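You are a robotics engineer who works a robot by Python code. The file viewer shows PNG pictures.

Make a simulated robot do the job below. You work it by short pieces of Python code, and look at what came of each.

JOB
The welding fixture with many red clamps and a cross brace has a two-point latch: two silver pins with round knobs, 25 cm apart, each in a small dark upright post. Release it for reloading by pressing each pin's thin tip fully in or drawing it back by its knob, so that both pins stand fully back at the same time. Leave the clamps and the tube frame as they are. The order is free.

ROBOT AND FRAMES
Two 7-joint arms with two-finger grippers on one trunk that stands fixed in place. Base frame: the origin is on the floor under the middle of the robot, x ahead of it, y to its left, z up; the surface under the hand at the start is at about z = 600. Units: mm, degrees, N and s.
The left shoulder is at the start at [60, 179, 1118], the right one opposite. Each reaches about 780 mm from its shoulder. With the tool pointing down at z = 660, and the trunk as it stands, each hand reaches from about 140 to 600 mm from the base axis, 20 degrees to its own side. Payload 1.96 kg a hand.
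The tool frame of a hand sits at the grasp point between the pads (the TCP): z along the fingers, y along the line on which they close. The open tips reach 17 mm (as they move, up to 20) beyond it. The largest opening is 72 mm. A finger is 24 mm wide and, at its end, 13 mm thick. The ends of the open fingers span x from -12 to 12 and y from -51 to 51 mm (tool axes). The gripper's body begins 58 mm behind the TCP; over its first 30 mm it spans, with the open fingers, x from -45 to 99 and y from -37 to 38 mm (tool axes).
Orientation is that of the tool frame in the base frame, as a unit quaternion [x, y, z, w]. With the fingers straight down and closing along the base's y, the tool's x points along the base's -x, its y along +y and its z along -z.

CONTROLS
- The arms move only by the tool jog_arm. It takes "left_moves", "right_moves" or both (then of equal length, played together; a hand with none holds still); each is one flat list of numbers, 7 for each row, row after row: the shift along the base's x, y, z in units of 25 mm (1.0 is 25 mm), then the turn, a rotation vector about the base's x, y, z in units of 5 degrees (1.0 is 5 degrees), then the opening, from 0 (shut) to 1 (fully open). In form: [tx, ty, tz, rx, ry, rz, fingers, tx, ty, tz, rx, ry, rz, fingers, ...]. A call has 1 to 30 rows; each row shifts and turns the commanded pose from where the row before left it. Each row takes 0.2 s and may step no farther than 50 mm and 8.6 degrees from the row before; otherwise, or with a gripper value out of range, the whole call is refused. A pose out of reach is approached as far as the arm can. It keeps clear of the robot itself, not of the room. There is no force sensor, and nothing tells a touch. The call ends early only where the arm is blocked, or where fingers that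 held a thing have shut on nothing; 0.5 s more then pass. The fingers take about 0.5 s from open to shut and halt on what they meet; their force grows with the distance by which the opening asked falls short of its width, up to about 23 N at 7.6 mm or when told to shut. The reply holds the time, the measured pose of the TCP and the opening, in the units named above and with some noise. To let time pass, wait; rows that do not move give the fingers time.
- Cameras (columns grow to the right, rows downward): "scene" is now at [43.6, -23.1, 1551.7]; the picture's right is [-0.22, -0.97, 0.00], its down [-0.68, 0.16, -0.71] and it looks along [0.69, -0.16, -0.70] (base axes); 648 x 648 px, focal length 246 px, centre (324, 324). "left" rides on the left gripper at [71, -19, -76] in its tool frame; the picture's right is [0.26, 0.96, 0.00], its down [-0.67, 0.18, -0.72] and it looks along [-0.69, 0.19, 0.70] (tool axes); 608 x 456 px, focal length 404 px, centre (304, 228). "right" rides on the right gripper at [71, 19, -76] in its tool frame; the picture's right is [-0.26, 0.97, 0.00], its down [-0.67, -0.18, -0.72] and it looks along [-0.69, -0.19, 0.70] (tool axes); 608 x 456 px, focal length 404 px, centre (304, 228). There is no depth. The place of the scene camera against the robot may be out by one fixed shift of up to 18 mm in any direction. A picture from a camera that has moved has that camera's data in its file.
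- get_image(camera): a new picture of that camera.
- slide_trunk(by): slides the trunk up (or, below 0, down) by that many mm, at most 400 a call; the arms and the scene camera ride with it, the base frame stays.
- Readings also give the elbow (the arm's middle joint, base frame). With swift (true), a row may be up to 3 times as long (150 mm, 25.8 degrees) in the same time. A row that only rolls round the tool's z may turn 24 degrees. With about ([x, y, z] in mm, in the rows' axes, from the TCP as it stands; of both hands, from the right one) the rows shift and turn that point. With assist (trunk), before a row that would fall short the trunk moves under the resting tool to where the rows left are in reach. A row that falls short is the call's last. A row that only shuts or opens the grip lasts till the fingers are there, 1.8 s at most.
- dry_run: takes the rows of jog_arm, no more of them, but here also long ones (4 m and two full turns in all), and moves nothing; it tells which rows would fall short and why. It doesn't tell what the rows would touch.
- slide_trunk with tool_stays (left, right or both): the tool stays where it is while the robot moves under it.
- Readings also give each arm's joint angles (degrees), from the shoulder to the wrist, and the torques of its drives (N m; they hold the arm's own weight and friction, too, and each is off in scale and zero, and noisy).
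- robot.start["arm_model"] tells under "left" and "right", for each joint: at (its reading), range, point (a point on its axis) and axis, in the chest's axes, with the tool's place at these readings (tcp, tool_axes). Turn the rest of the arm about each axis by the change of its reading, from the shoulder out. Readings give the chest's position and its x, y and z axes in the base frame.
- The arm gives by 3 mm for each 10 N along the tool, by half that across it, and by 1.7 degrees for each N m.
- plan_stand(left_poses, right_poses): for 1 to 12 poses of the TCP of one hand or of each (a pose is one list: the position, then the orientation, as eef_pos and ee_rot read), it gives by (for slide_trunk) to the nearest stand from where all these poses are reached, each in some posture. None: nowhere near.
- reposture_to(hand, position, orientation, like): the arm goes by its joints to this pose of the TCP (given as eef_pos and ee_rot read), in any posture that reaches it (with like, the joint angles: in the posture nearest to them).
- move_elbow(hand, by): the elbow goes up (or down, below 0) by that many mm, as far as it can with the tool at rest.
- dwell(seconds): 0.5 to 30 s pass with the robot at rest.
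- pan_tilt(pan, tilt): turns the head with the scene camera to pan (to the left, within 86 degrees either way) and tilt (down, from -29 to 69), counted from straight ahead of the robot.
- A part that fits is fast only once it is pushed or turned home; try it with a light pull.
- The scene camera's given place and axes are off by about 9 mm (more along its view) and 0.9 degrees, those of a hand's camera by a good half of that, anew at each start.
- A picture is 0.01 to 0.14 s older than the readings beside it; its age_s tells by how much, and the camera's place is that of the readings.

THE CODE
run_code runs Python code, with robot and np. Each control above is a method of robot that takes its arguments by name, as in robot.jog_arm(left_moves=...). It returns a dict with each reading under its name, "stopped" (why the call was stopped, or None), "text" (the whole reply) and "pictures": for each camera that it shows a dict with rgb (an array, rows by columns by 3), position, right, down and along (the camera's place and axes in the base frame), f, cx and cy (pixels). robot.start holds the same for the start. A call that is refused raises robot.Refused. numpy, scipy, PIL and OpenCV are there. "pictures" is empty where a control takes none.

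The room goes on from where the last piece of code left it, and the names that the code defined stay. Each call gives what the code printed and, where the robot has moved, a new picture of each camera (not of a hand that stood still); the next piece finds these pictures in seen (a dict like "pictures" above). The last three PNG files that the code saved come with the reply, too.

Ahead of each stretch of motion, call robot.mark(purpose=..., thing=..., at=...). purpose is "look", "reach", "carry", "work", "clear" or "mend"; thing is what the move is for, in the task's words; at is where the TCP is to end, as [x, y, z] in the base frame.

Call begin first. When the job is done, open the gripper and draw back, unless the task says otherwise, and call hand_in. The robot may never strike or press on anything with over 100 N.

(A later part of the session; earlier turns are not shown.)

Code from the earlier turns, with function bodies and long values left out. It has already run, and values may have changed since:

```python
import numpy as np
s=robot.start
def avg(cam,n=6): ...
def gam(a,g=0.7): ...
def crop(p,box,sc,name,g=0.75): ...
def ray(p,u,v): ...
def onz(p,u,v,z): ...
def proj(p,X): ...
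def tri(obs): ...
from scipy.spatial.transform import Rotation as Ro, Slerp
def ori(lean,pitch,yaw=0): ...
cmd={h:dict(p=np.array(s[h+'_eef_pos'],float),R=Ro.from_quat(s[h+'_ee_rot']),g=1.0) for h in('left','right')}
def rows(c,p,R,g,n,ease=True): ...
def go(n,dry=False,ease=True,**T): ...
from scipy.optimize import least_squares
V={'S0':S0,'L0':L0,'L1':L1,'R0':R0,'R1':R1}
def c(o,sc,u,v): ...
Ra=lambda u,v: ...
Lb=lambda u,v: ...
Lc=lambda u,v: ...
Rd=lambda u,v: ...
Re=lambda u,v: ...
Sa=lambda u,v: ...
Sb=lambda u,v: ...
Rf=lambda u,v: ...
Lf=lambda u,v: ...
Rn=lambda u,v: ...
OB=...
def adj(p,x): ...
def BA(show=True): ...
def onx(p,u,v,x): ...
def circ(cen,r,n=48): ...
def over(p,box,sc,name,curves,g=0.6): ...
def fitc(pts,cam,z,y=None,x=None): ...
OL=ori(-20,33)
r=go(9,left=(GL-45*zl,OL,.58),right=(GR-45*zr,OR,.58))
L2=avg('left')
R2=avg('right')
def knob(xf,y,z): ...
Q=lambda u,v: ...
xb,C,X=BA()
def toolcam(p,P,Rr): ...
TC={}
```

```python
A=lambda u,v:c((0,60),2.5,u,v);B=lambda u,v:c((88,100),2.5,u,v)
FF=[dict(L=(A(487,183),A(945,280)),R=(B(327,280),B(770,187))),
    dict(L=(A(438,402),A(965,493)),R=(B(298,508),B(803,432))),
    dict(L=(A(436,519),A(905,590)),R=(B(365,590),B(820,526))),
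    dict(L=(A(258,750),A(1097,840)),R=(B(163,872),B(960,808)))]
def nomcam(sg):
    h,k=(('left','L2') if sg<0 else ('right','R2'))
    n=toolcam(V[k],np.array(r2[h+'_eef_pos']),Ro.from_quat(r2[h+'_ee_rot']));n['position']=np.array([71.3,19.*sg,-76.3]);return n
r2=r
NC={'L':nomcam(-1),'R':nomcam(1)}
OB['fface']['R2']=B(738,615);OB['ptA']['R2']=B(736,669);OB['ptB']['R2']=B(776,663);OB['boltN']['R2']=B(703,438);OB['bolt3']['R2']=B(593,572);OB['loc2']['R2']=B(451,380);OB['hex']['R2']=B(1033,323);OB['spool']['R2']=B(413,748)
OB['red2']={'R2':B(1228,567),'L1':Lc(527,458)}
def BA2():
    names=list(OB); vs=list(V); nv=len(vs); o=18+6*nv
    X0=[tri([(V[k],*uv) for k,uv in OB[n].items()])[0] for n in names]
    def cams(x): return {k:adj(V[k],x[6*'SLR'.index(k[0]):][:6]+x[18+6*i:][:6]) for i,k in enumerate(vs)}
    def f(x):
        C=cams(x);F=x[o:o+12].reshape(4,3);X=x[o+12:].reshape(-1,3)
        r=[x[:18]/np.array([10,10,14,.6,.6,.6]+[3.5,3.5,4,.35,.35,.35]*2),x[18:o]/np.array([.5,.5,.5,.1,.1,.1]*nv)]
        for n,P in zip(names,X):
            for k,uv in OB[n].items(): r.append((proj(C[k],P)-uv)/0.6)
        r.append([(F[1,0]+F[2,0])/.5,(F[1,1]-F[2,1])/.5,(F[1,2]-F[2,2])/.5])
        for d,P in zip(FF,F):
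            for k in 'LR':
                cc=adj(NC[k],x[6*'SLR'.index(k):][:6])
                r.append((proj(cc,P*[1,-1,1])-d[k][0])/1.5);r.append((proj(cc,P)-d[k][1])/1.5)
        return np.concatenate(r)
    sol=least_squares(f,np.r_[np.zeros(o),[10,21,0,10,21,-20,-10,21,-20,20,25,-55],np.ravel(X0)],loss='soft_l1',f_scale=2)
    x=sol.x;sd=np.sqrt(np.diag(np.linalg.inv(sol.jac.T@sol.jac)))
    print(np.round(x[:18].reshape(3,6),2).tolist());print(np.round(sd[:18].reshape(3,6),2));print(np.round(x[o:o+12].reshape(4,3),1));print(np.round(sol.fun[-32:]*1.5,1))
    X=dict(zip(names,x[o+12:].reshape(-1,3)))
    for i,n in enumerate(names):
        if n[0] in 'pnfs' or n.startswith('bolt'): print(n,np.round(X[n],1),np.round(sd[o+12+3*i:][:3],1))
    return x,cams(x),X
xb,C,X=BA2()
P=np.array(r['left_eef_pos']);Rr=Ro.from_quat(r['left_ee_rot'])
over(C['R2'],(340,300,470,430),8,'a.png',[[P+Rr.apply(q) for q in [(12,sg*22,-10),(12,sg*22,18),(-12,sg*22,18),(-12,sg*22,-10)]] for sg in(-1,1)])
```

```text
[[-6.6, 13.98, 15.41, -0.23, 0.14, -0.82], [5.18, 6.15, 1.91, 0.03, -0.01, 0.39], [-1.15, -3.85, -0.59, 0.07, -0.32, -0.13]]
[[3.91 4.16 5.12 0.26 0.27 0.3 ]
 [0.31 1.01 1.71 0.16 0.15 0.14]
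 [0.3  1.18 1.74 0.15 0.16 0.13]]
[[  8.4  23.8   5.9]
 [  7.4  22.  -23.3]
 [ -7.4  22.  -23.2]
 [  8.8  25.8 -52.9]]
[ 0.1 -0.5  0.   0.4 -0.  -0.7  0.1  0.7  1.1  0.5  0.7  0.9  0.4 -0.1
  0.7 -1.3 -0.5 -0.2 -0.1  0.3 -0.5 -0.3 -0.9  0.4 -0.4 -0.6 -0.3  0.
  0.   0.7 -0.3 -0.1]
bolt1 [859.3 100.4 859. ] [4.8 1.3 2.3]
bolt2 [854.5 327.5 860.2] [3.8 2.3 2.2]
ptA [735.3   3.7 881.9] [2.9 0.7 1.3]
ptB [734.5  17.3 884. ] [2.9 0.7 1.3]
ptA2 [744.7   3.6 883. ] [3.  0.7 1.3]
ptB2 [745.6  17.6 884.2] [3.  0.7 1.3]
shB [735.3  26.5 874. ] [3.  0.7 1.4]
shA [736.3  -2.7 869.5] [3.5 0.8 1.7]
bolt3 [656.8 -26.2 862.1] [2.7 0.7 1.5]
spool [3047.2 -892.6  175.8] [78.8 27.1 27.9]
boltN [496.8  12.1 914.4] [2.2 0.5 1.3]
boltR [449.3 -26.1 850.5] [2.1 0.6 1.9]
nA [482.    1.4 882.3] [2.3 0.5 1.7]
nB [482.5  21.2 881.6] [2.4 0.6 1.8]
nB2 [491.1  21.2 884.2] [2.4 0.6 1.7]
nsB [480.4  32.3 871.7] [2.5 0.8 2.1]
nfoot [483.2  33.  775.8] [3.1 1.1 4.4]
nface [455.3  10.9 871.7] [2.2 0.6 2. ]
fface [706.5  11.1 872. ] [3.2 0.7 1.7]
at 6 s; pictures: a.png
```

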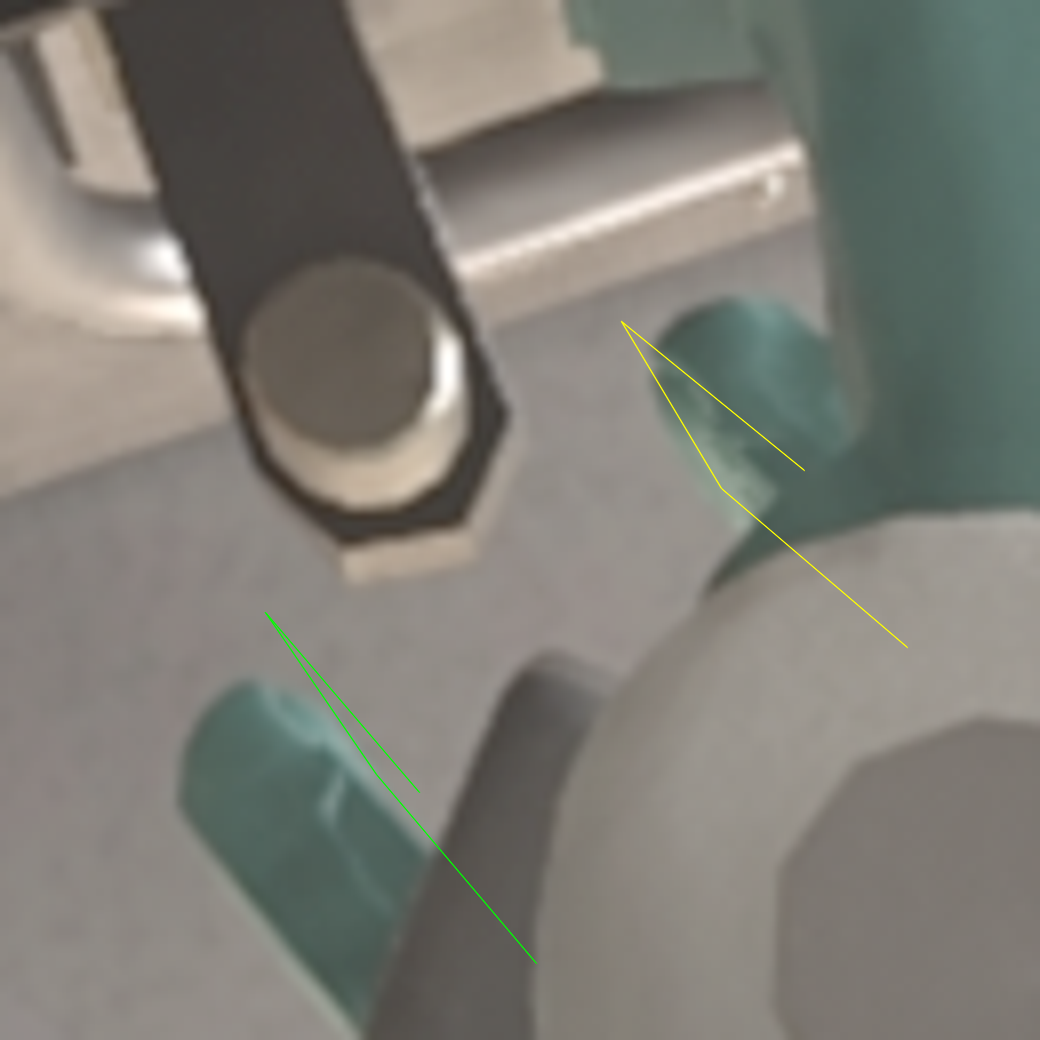

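```python
OR=ori(9,10);zr=OR.apply([0,0,1])
GL=np.array([712.5,11.8,873.5]);GR=np.array([463,10.6,874.])
oL=np.array([2.8,.8,-1.]);oR=np.array([1.8,-.3,.2])
robot.mark(purpose="reach",thing="knobs of the two latch pins",at=[float(v) for v in GR])
r=go(6,left=(GL+oL,OL,.52),right=(GR+oR,OR,.52))
L3=avg('left');R3=avg('right')
def knob(x,y,z,xp): return [circ([x,y,z],10),circ([x+16,y,z],11),circ([xp,y,z],8)]
over(adj(L3,xb[6:12]),(130,80,430,330),4,'a.png',knob(707,11.1,871.7,734));over(adj(R3,xb[12:18]),(160,100,460,350),4,'b.png',knob(455.3,10.9,871.7,482))
```

```text
time_s: 7.7
left_eef_pos: [713.7, 12.9, 874.6]
left_ee_rot: [-0.048, 0.945, -0.165, 0.279]
left_finger_gap: 38.1
left_joint angles: [-11.0, 76.7, 1.4, 42.2, 20.5, 25.8, 0.9]
left_joint torques: [-0.83, -18.62, 0.47, -6.63, 0.33, -0.77, -0.07]
left_elbow: [323.7, 126.9, 1146.9]
right_eef_pos: [464.2, 9.1, 874.9]
right_ee_rot: [0.005, 0.993, 0.078, 0.09]
right_finger_gap: 36.8
right_joint angles: [-26.9, 40.2, -4.1, 106.7, 18.5, 21.0, 8.0]
right_joint torques: [0.41, -14.22, 0.24, -4.65, 0.19, -0.21, -0.05]
right_elbow: [240.8, -88.8, 1300.4]
left joints allow a turn about the tool's z of: [200.0, -180.0]
right joints allow a turn about the tool's z of: [200.0, -240.0]
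trunk travel left (down, up): [-663.0, 327.0]
chest position: [2.5, 0.4, 1116.7]
chest axes: [[1.0, 0.0, -0.0026], [0.0, 1.0, -0.0002], [0.0026, 0.0002, 1.0]]
head pan, tilt: [-12.9, 44.5]
at 8 s; pictures: scene, right, left, a.png, b.png
```

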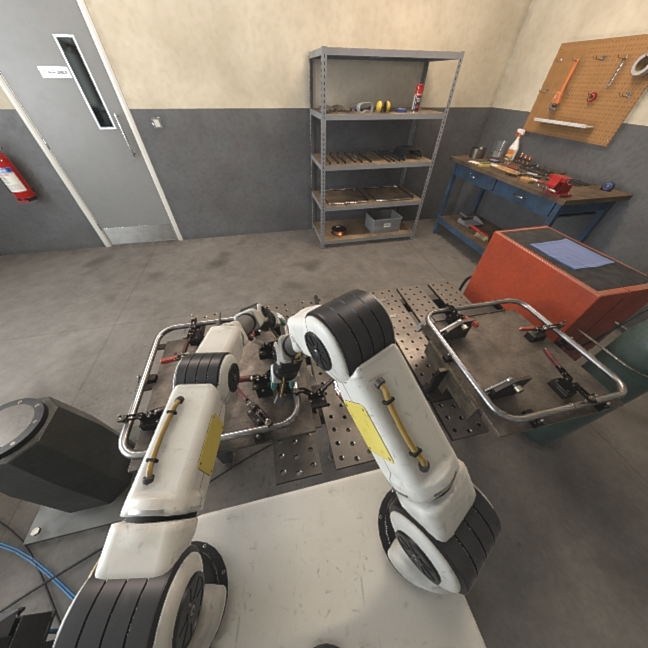

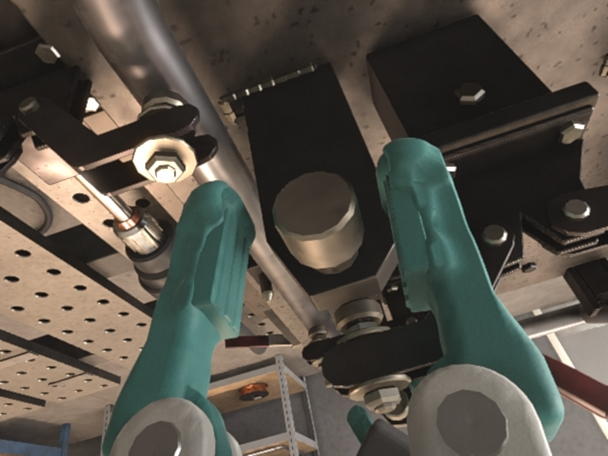

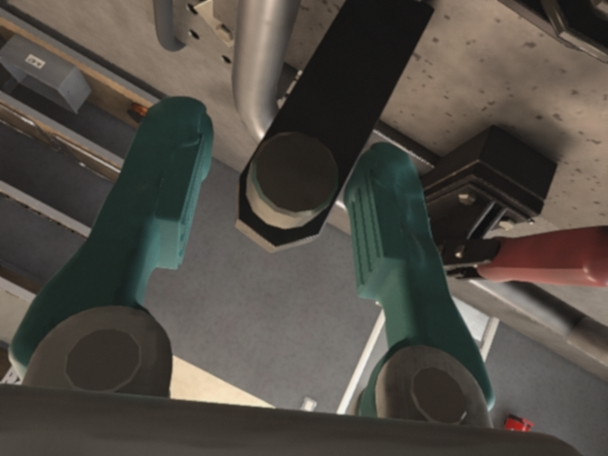

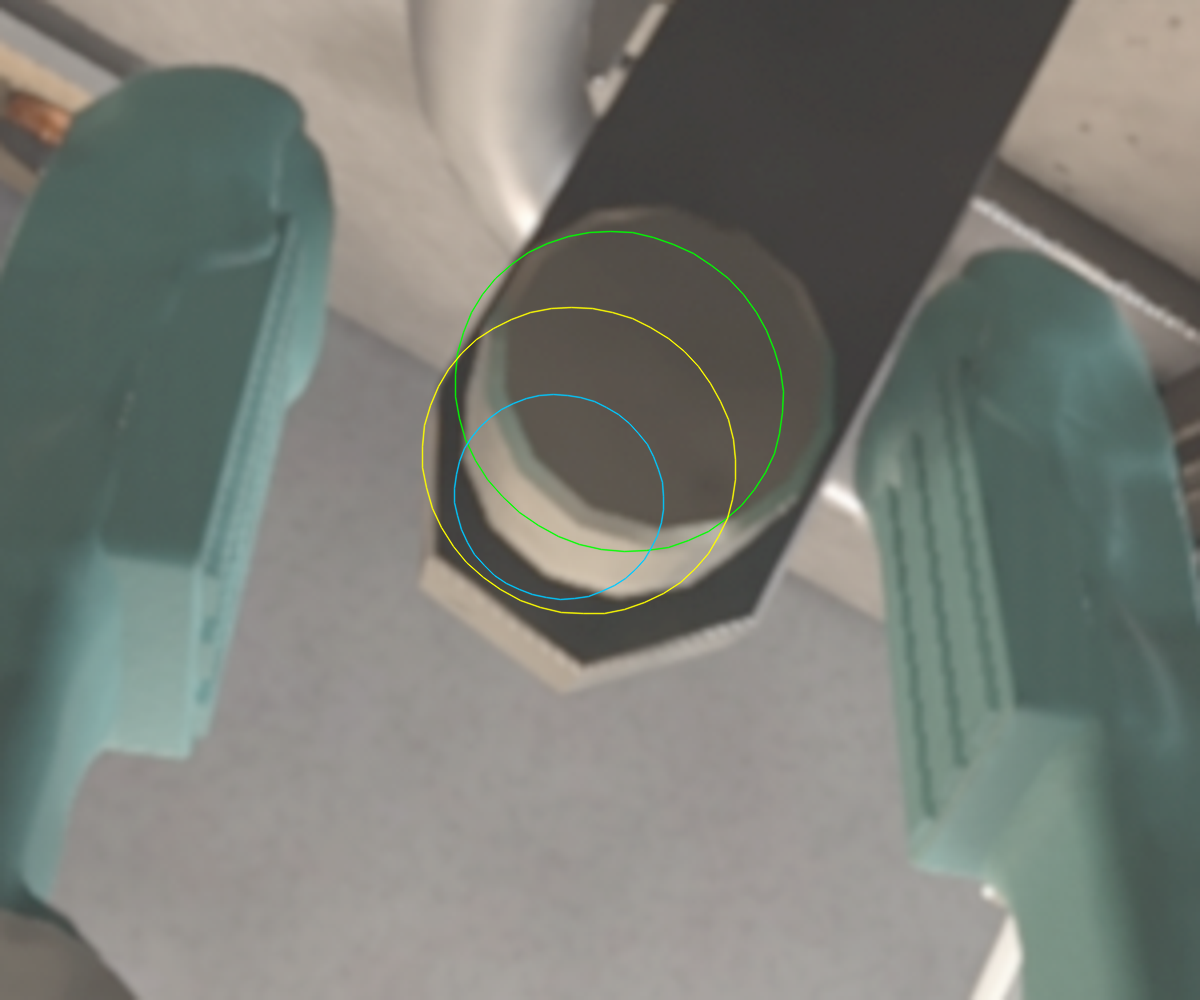

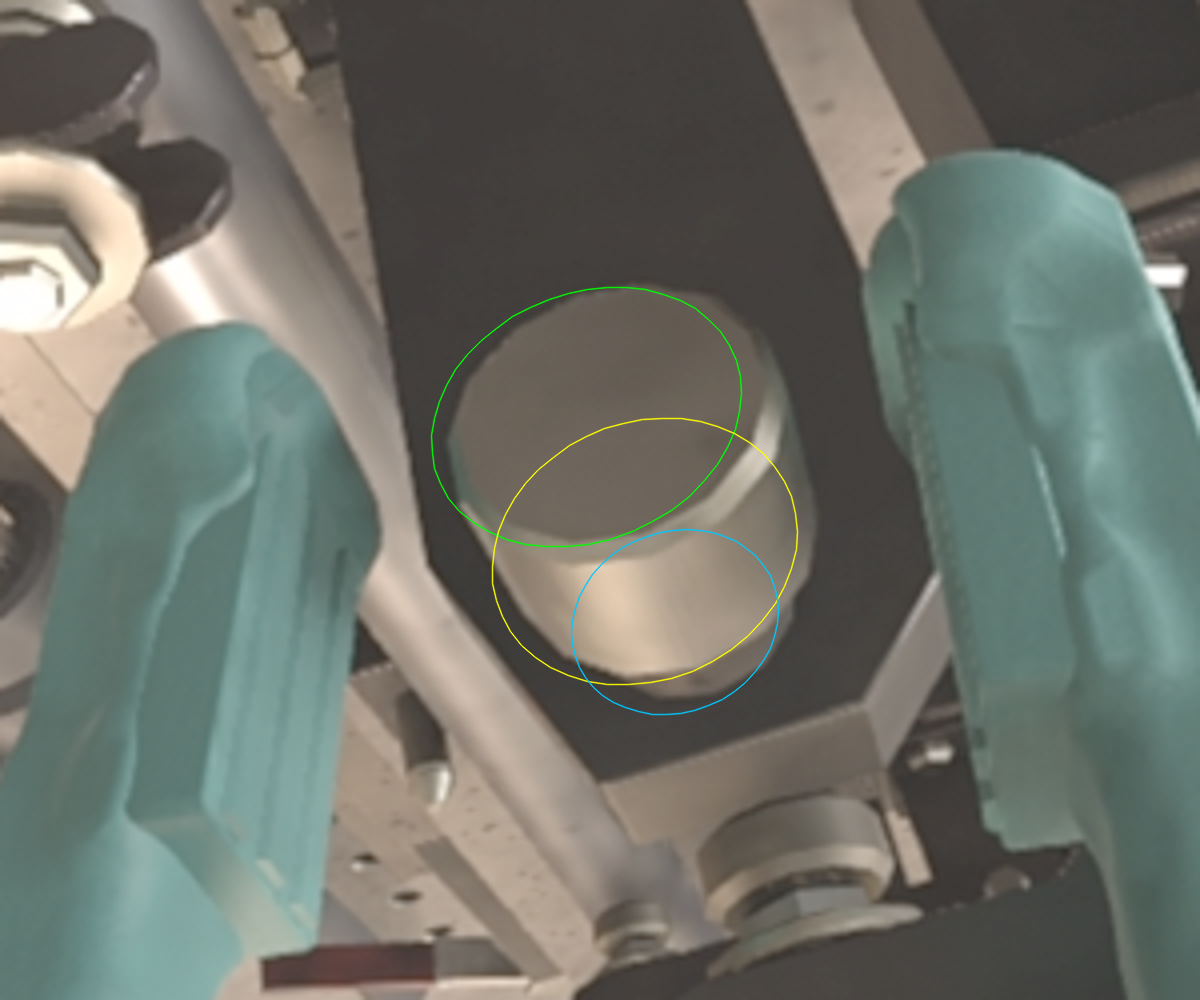

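```python
V['L3']=L3;V['R3']=R3
QL=lambda u,v:c((130,80),4,u,v);QR=lambda u,v:c((160,100),4,u,v)
OB['fface']['L3']=QL(664,371);OB['nface']['R3']=QR(608,415)
OB['ptA']['L3']=QL(434,556);OB['ptB']['L3']=QL(583,667);OB['ptA2']['L3']=QL(419,588);OB['ptB2']['L3']=QL(563,694);OB['shB']['L3']=QL(753,615)
OB['nA']['R3']=QR(599,784);OB['nB']['R3']=QR(863,703);OB['nB2']['R3']=QR(885,770);OB['nfoot']['R3']=(330,61.5);OB['riser']['R3']=(366,55);OB['boltR']['R3']=QR(27,298);OB['loc2']['R3']=QR(432,803)
xb,C,X=BA2()
for h,k,n in(('left','L3','fface'),('right','R3','nface')):
    cc=adj(NC[k[0]],xb[6*'SLR'.index(k[0]):][:6]);o,d=ray(cc,*OB[n][k]);D=np.linalg.norm(X[n]-C[k]['position'])
    Rr=Ro.from_quat(r[h+'_ee_rot'])
    print(h,D,'knob centre in tool',np.round(o+d*D+Rr.inv().apply([8,0,0]),1),'tcp',np.round(V[k]['position']-Rr.apply(NC[k[0]]['position']),1))
```

```text
[[-7.29, 13.7, 16.61, -0.28, 0.14, -0.81], [5.06, 5.83, 2.84, 0.06, 0.06, 0.46], [-1.15, -4.06, 0.25, 0.17, -0.3, -0.04]]
[[3.9  4.07 5.05 0.25 0.27 0.29]
 [0.3  0.96 1.65 0.15 0.15 0.14]
 [0.29 1.12 1.69 0.14 0.15 0.13]]
[[  8.3  23.7   6.4]
 [  7.4  21.9 -22.7]
 [ -7.4  21.9 -22.6]
 [  8.8  25.7 -52.2]]
[-0.2 -0.5 -0.2  0.2 -0.  -0.4 -0.1  0.7  1.   0.5  0.7  0.7  0.5  0.1
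  0.6 -1.4 -0.6 -0.2 -0.1  0.2 -0.5 -0.  -0.9  0.3 -0.3 -0.3 -0.  -0.2
  0.3  1.1 -0.2 -0.4]
bolt1 [859.4 100.9 857.9] [4.6 1.2 2.2]
bolt2 [854.2 327.7 859.6] [3.6 2.2 2.1]
ptA [735.4   4.3 881. ] [2.6 0.6 1.1]
ptB [734.8  17.8 882.9] [2.5 0.6 1.1]
ptA2 [745.2   4.1 881.8] [2.6 0.6 1.1]
ptB2 [745.   18.2 883.6] [2.5 0.6 1.1]
shB [735.3  27.3 872.9] [2.5 0.7 1.1]
shA [736.3  -2.  868.6] [3.2 0.7 1.5]
bolt3 [657.8 -25.6 860.8] [2.5 0.6 1.4]
spool [3069.9 -898.8  161.8] [77.1 26.8 27.2]
boltN [497.3  12.7 913.6] [2.  0.5 1.3]
boltR [450.6 -25.4 848.6] [1.9 0.5 1.5]
nA [482.   2. 882.] [1.9 0.4 1.3]
nB [481.9  21.6 882. ] [1.9 0.5 1.3]
nB2 [492.3  21.9 882.8] [1.9 0.5 1.3]
nsB [480.8  32.9 871. ] [2.3 0.7 2. ]
nfoot [483.8  33.9 774.4] [2.5 0.8 3.2]
nface [455.8  11.6 871.1] [1.9 0.5 1.5]
fface [708.8  11.7 869.7] [2.7 0.6 1.2]
left 99.12110049566952 knob centre in tool [0.9 1.7 4.2] tcp [714.6  12.3 873.1]
right 101.39057097394577 knob centre in tool [0.4 2.2 3.5] tcp [464.4   9.8 874.8]
at 8 s; pictures: none, as the robot has not moved
```

```python
pL=cmd['left']['p']+OL.apply([0,1.7,1.5])+[-1,0,0];pR=cmd['right']['p']+OR.apply([0,2.2,1.2])+[-.5,0,0]
robot.mark(purpose="reach",thing="knobs of the two latch pins",at=[float(v) for v in pR])
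lm=rows(cmd['left'],pL,OL,.4,1)+[0,0,0,0,0,0,.28]+[0,0,0,0,0,0,.15]+[0,0,0,0,0,0,0]
rm=rows(cmd['right'],pR,OR,.4,1)+[0,0,0,0,0,0,.28]+[0,0,0,0,0,0,.15]+[0,0,0,0,0,0,0]
r=robot.jog_arm(left_moves=lm,right_moves=rm);print(r['text'])
cmd['left'].update(p=pL,g=0);cmd['right'].update(p=pR,g=0)
rg=r;L4=avg('left');R4=avg('right')
crop(L4,(130,60,430,310),4,'a.png',.6);crop(R4,(160,100,460,350),4,'b.png',.6)
```

```text
time_s: 9.0
left_eef_pos: [715.0, 14.1, 872.3]
left_ee_rot: [-0.049, 0.945, -0.163, 0.278]
left_finger_gap: 20.3
left_joint angles: [-10.9, 76.9, 1.5, 42.3, 20.5, 25.7, 0.8]
left_joint torques: [-2.15, -19.55, 0.69, -7.35, 0.51, -0.48, -0.06]
left_elbow: [327.2, 127.7, 1144.7]
right_eef_pos: [463.4, 10.7, 873.2]
right_ee_rot: [0.006, 0.993, 0.076, 0.086]
right_finger_gap: 19.0
right_joint angles: [-27.5, 40.5, -4.4, 106.4, 18.4, 21.3, 8.6]
right_joint torques: [-0.22, -14.44, 0.87, -5.57, 0.29, -0.37, -0.04]
right_elbow: [243.1, -85.2, 1300.6]
left joints allow a turn about the tool's z of: [200.0, -180.0]
right joints allow a turn about the tool's z of: [200.0, -240.0]
trunk travel left (down, up): [-663.0, 327.0]
chest position: [3.3, 0.9, 1117.5]
chest axes: [[1.0, 0.0, -0.0032], [0.0, 1.0, -0.0001], [0.0032, 0.0001, 1.0]]
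head pan, tilt: [-12.9, 44.5]
at 9 s; pictures: scene, right, left, a.png, b.png
```

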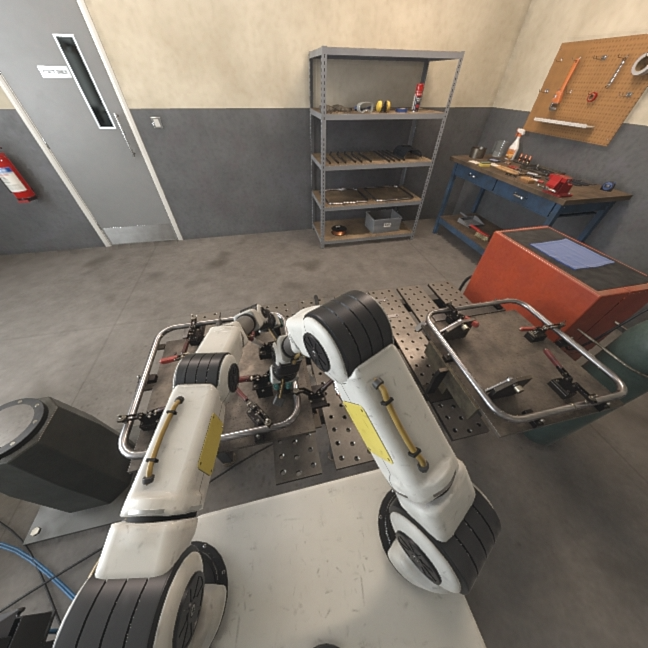

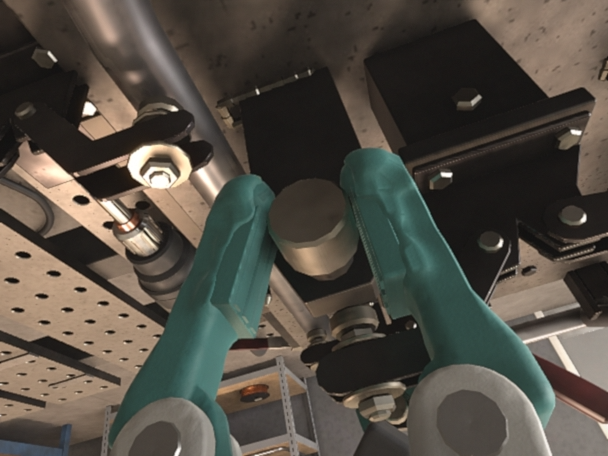

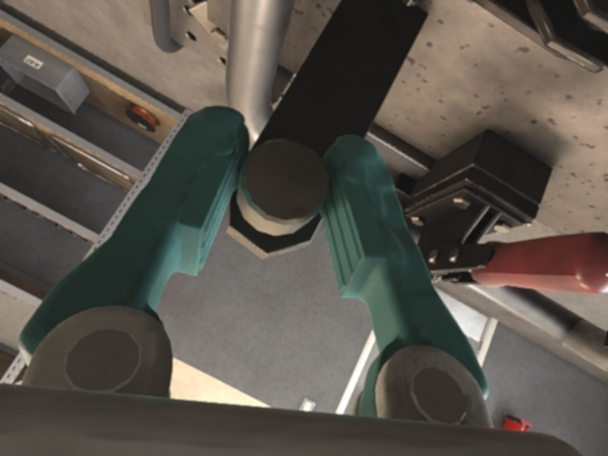

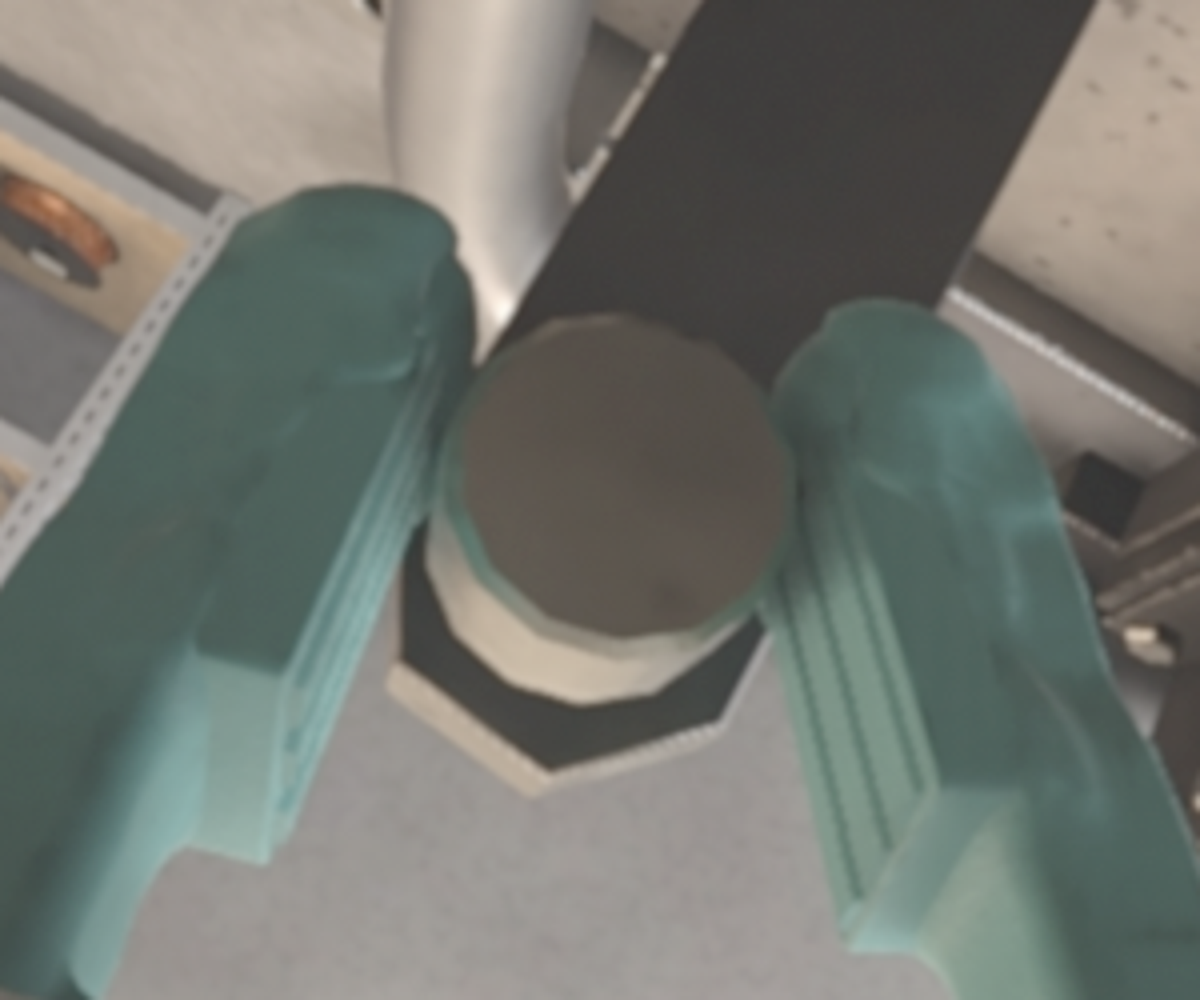

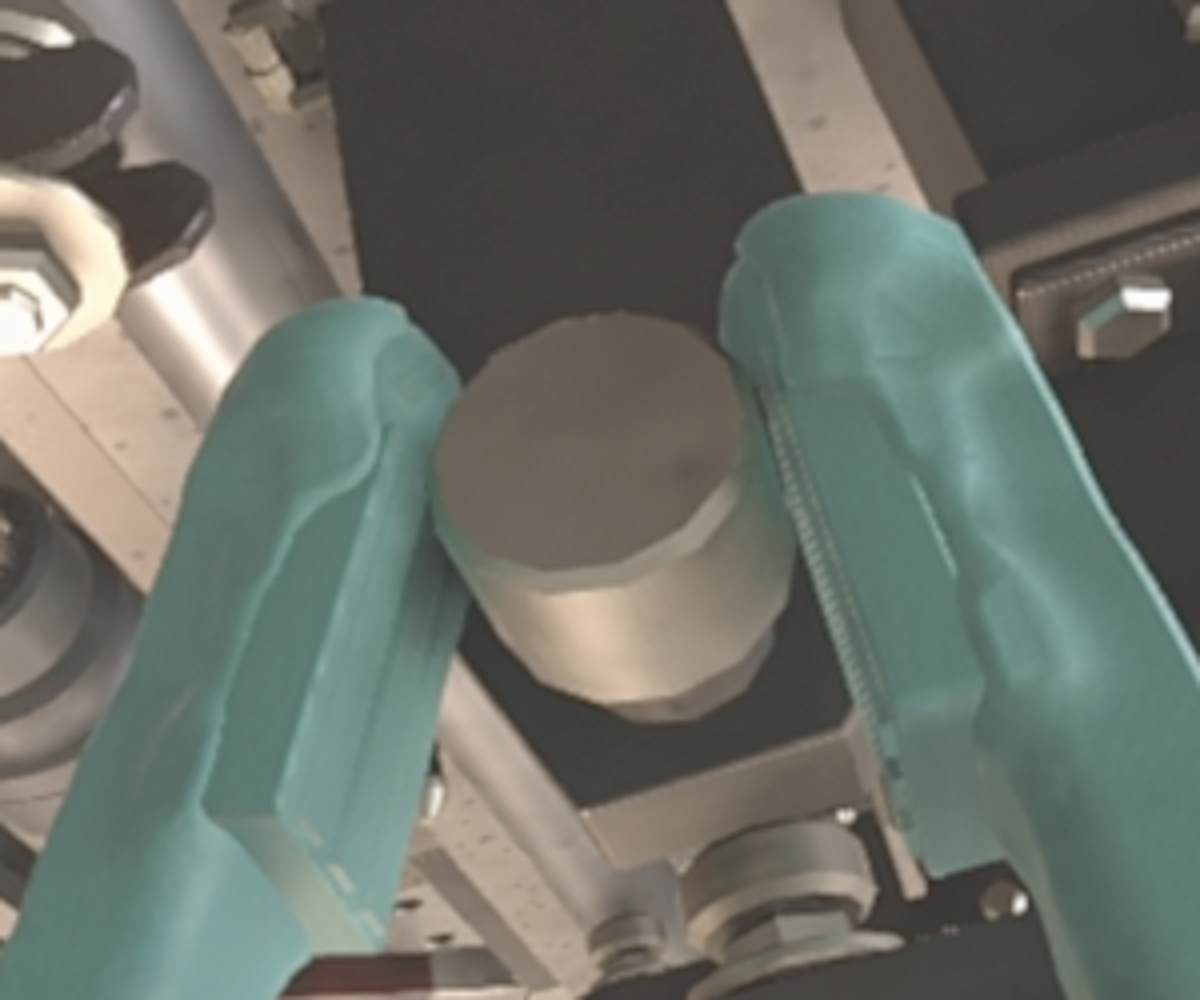

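```python
d=np.array([-11,0,0.])
robot.mark(purpose="work",thing="draw both latch pins back by their knobs",at=[float(v) for v in pR+d])
r=go(5,left=(pL+d,OL,0),right=(pR+d,OR,0))
L5=avg('left');R5=avg('right');r5=r
print('moved',L5['position']-L4['position'],R5['position']-R4['position'])
crop(L5,(130,60,430,310),4,'a.png',.6);crop(R5,(160,100,460,350),4,'b.png',.6)
```

```text
time_s: 10.4
left_eef_pos: [702.5, 13.9, 870.6]
left_ee_rot: [-0.049, 0.945, -0.166, 0.279]
left_finger_gap: 20.3
left_joint angles: [-10.2, 73.1, 3.1, 49.9, 21.0, 21.8, -1.0]
left_joint torques: [-2.01, -17.26, 1.04, -6.02, 0.43, -0.14, -0.02]
left_elbow: [324.4, 127.1, 1162.8]
right_eef_pos: [453.4, 11.3, 872.5]
right_ee_rot: [0.007, 0.993, 0.077, 0.087]
right_finger_gap: 19.0
right_joint angles: [-28.1, 39.2, -4.3, 108.9, 18.5, 19.8, 9.0]
right_joint torques: [-1.45, -13.65, 2.2, -4.27, 0.48, 0.23, -0.01]
right_elbow: [234.3, -89.1, 1305.3]
left joints allow a turn about the tool's z of: [210.0, -190.0]
right joints allow a turn about the tool's z of: [200.0, -250.0]
trunk travel left (down, up): [-663.0, 327.0]
chest position: [3.3, 0.6, 1117.5]
chest axes: [[1.0, 0.0, -0.0033], [0.0, 1.0, 0.0001], [0.0033, -0.0001, 1.0]]
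head pan, tilt: [-12.9, 44.5]
moved [-10.3   0.8   1. ] [-10.9   0.8  -1.7]
at 10 s; pictures: scene, right, left, a.png, b.png
```

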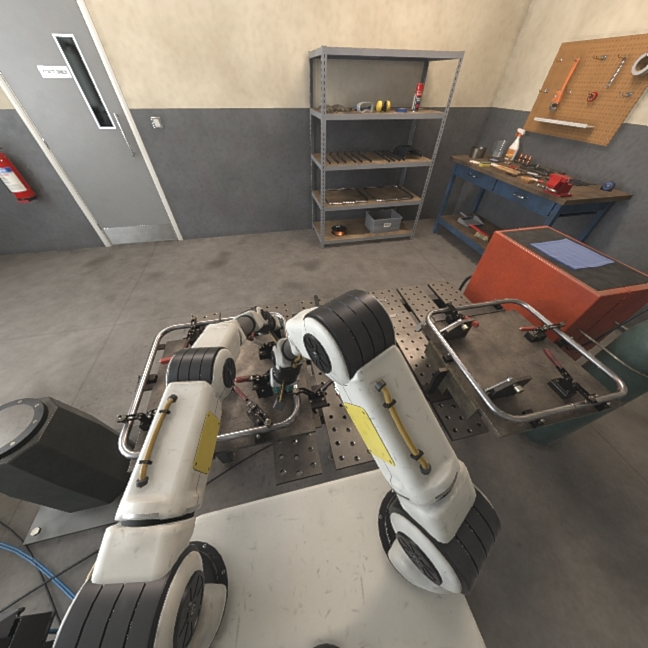

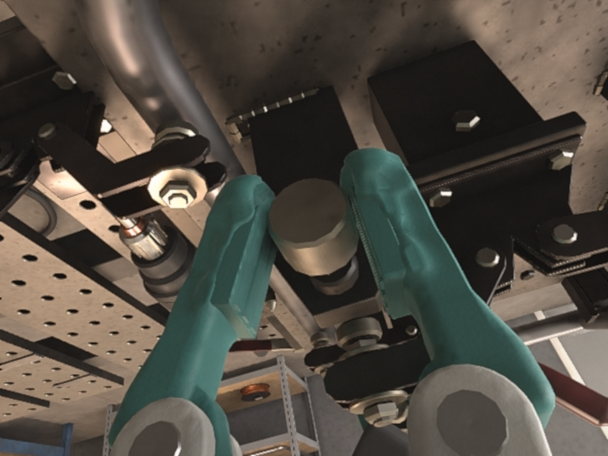

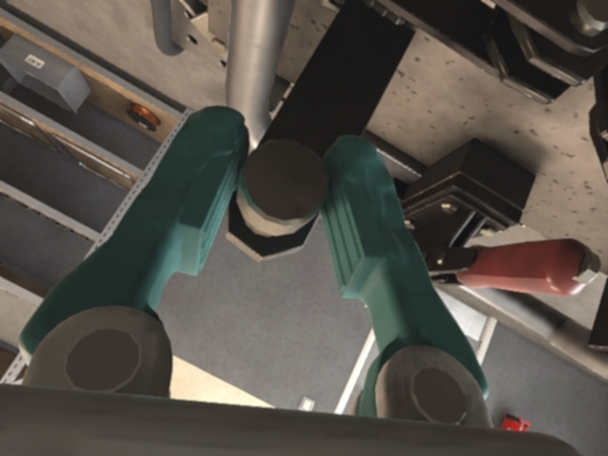

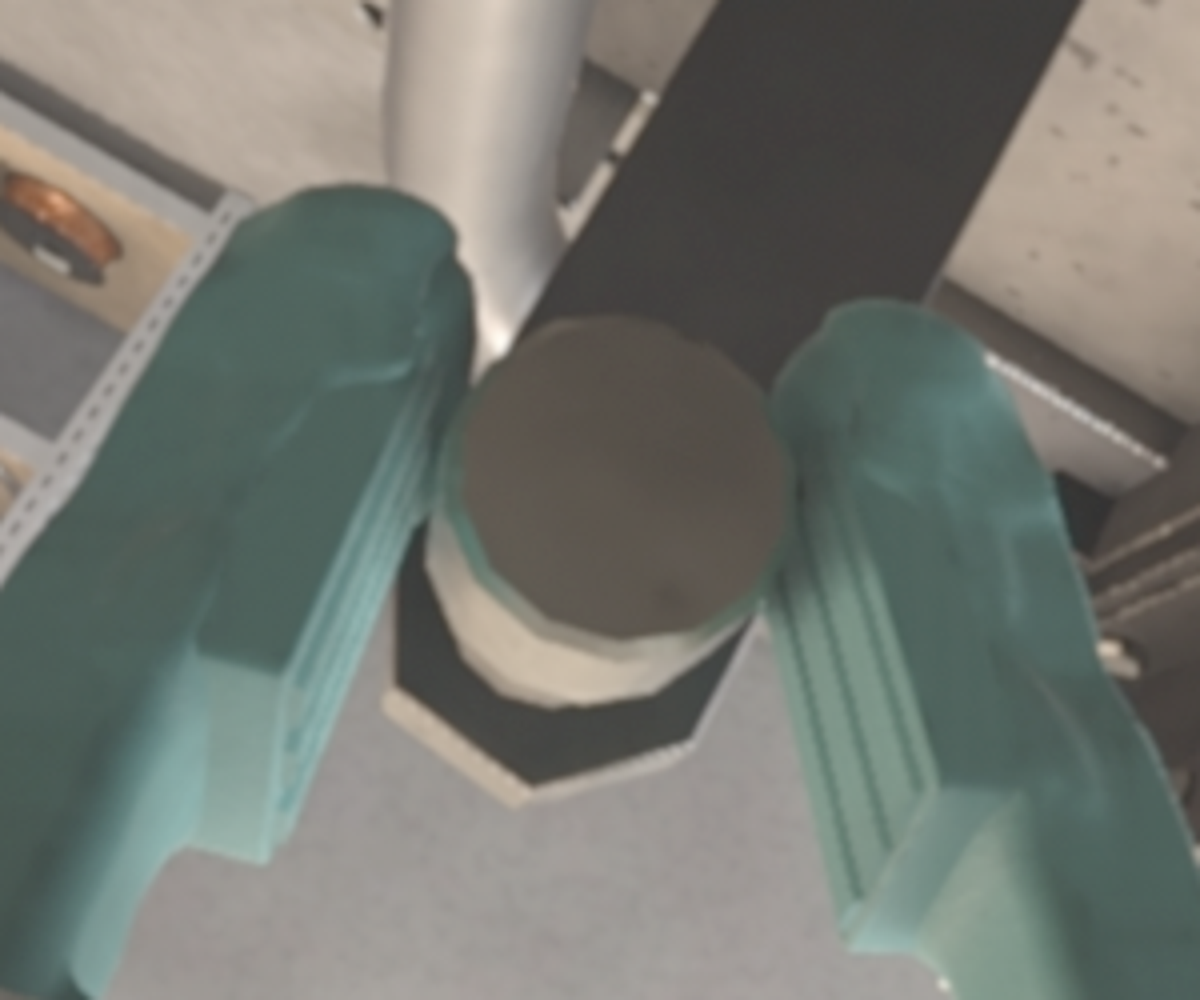

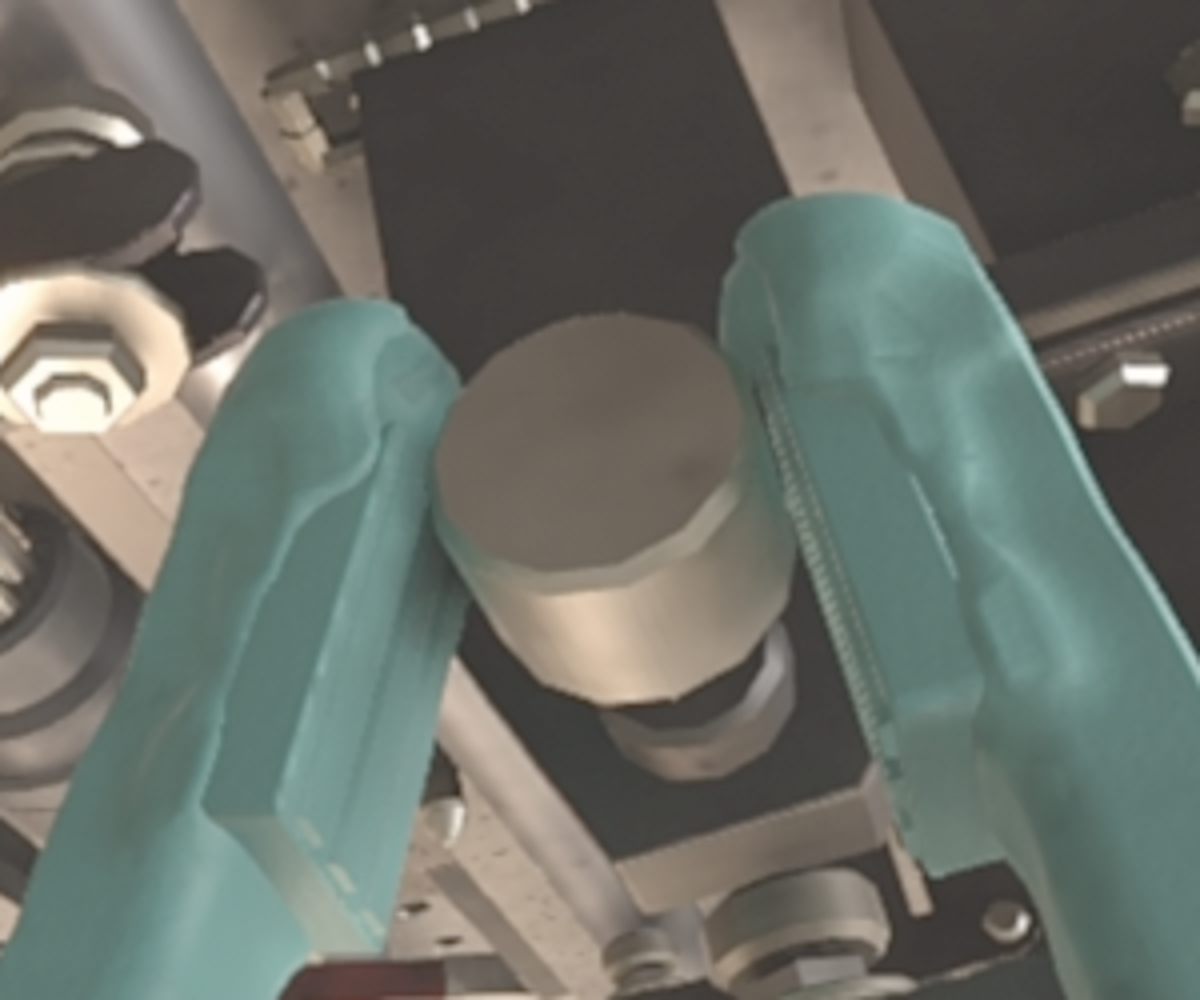

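```python
def fk(h,rd):
    m=s['arm_model'][h];q=np.array(rd[h+'_joint angles'])-m['at']
    P=np.array(m['point'],float);Ax=np.array(m['axis'],float);t=np.array(m['tcp'],float)
    for i in range(7):
        Rr=Ro.from_rotvec(Ax[i]*q[i],degrees=True);o=P[i].copy()
        if i<6: P[i+1:]=o+Rr.apply(P[i+1:]-o);Ax[i+1:]=Rr.apply(Ax[i+1:])
        t=o+Rr.apply(t-o)
    return P,Ax,t
def force(h,rd,ref):
    P,Ax,t=fk(h,rd);J=np.cross(Ax,(t-P)/1000)
    dt=np.array(rd[h+'_joint torques'])-ref[h+'_joint torques'];w=1/np.array([.7,.7,.4,.4,.12,.12,.1])
    return np.round(np.linalg.lstsq(J*w[:,None],dt*w,rcond=None)[0],1)
print([force(h,r5,rg) for h in('left','right')])
d=np.array([-16,0,0.])
robot.mark(purpose="work",thing="draw both latch pins back by their knobs",at=[float(v) for v in pR+d])
r=go(3,left=(pL+d,OL,0),right=(pR+d,OR,0))
L6=avg('left');R6=avg('right');r6=r
print('moved',L6['position']-L4['position'],R6['position']-R4['position'])
print([force(h,r,rg) for h in('left','right')])
crop(L6,(130,60,430,310),4,'a.png',.6);crop(R6,(160,100,460,350),4,'b.png',.6)
```

```text
[array([ 0.1, -0.5, -3.5]), array([-3.4,  1.5, -0.7])]
time_s: 11.3
left_eef_pos: [699.3, 13.2, 870.3]
left_ee_rot: [-0.049, 0.945, -0.166, 0.279]
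left_finger_gap: 20.3
left_joint angles: [-10.0, 71.9, 3.7, 52.2, 21.1, 20.6, -1.5]
left_joint torques: [-2.58, -17.24, 1.34, -5.47, 0.39, -0.02, -0.06]
left_elbow: [322.6, 129.7, 1169.8]
right_eef_pos: [447.8, 11.7, 874.8]
right_ee_rot: [0.007, 0.993, 0.077, 0.087]
right_finger_gap: 19.0
right_joint angles: [-28.4, 38.7, -4.2, 110.0, 18.6, 19.2, 9.2]
right_joint torques: [-1.11, -13.75, 2.35, -4.57, 0.5, 0.17, -0.04]
right_elbow: [235.5, -87.5, 1306.5]
left joints allow a turn about the tool's z of: [210.0, -190.0]
right joints allow a turn about the tool's z of: [200.0, -250.0]
trunk travel left (down, up): [-663.0, 327.0]
chest position: [3.2, 0.6, 1117.5]
chest axes: [[1.0, 0.0, -0.0032], [0.0, 1.0, 0.0001], [0.0032, -0.0001, 1.0]]
head pan, tilt: [-12.9, 44.5]
moved [-14.4   0.1   0.4] [-15.   -0.8  -1.9]
[array([-0.6, -1. , -3.8]), array([-3.1,  1.8, -0.6])]
at 11 s; pictures: scene, right, left, a.png, b.png
```

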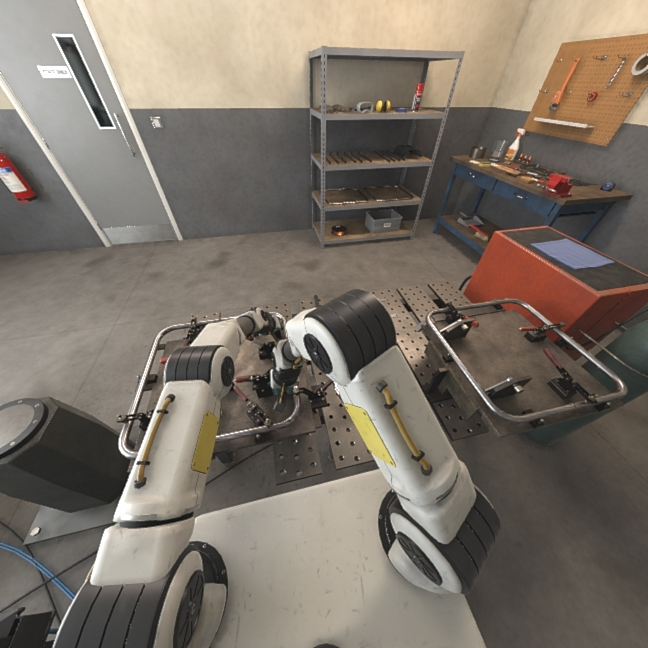

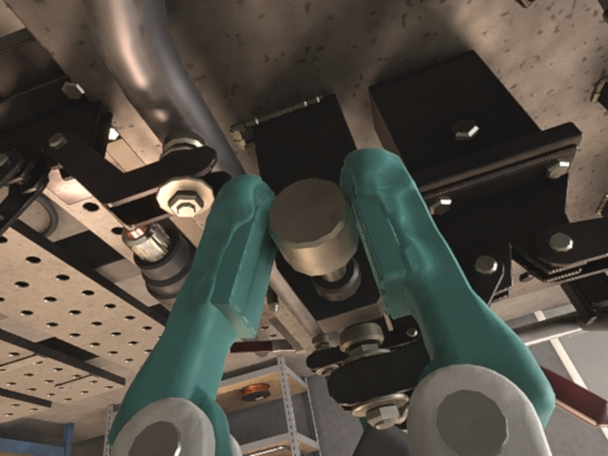

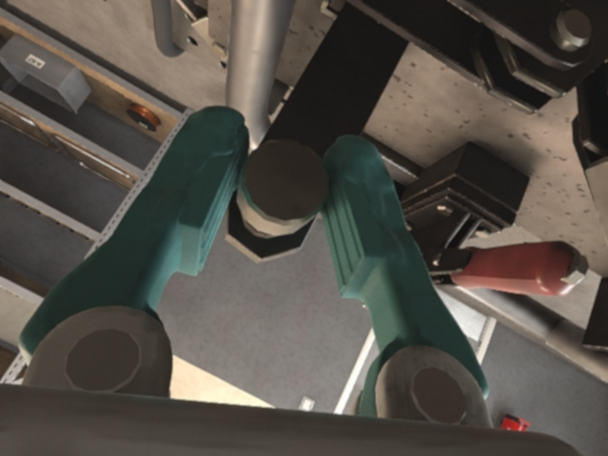

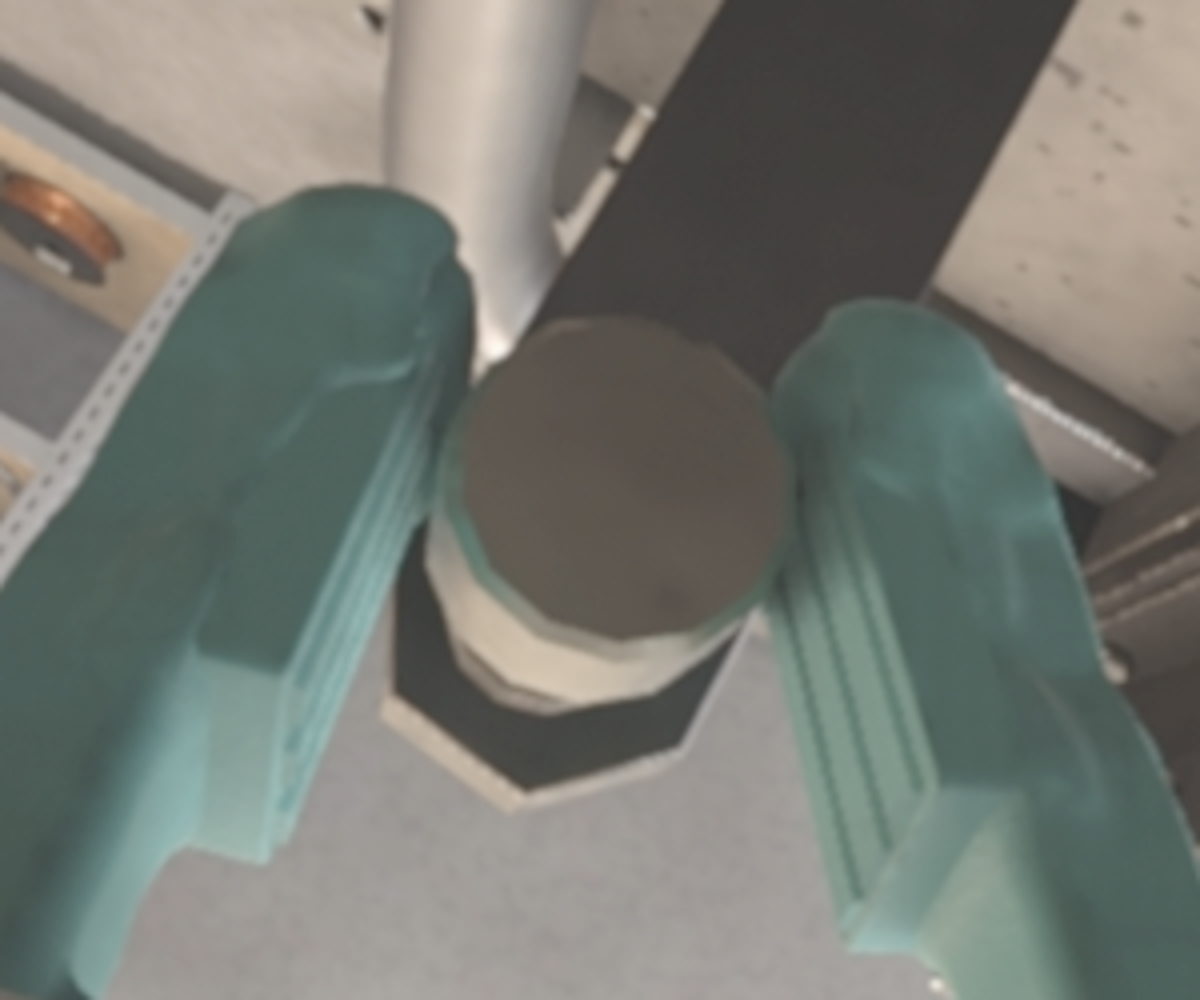

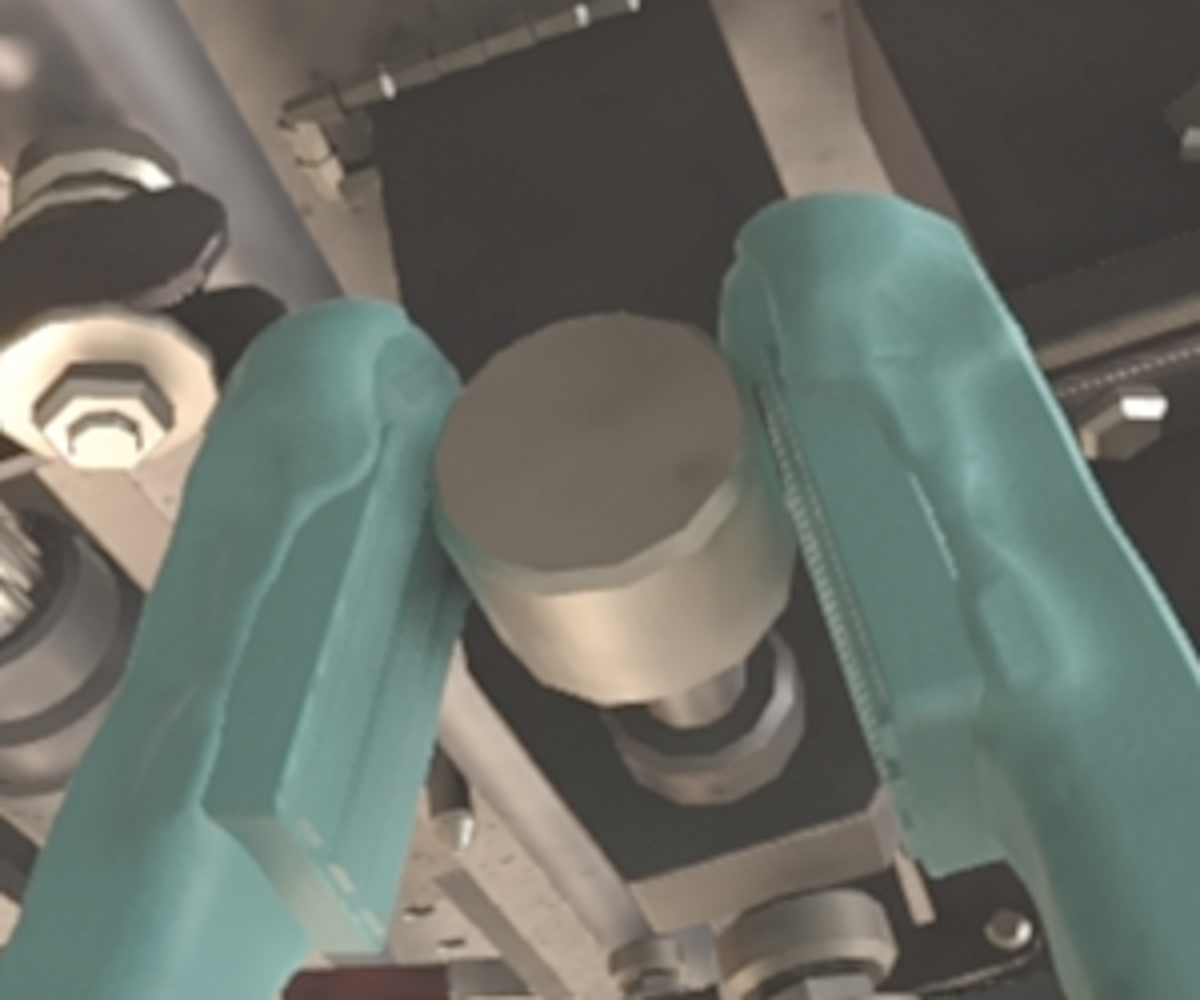

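```python
d=np.array([-21,0,0.])
robot.mark(purpose="work",thing="draw both latch pins back by their knobs",at=[float(v) for v in pR+d])
r=go(3,left=(pL+d,OL,0),right=(pR+d,OR,0))
L7=avg('left');R7=avg('right');r7=r
print('moved',L7['position']-L4['position'],R7['position']-R4['position'])
print([force(h,r,rg) for h in('left','right')])
crop(L7,(130,60,430,310),4,'a.png',.6);crop(R7,(160,100,460,350),4,'b.png',.6)
```

```text
time_s: 12.1
left_eef_pos: [698.4, 14.2, 871.3]
left_ee_rot: [-0.049, 0.944, -0.167, 0.28]
left_finger_gap: 20.3
left_joint angles: [-9.6, 70.4, 4.4, 55.1, 21.2, 19.0, -2.3]
left_joint torques: [-0.72, -14.16, 0.41, -1.98, 0.12, 1.13, -0.17]
left_elbow: [320.8, 131.7, 1178.6]
right_eef_pos: [446.2, 11.5, 873.7]
right_ee_rot: [0.007, 0.993, 0.077, 0.087]
right_finger_gap: 19.0
right_joint angles: [-28.7, 38.0, -4.2, 111.1, 18.6, 18.6, 9.4]
right_joint torques: [-2.59, -13.15, 2.85, -1.44, 0.43, 1.24, 0.08]
right_elbow: [232.9, -86.7, 1310.2]
left joints allow a turn about the tool's z of: [210.0, -190.0]
right joints allow a turn about the tool's z of: [200.0, -250.0]
trunk travel left (down, up): [-663.0, 327.0]
chest position: [5.3, -0.9, 1116.4]
chest axes: [[1.0, -0.0002, -0.0053], [0.0002, 1.0, 0.0003], [0.0053, -0.0003, 1.0]]
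head pan, tilt: [-12.9, 44.5]
moved [-16.3   0.9  -0.9] [-17.6   0.   -1.2]
[array([-7.9,  3. , -6. ]), array([-9.4,  0. ,  0.2])]
at 12 s; pictures: scene, a.png, b.png
```

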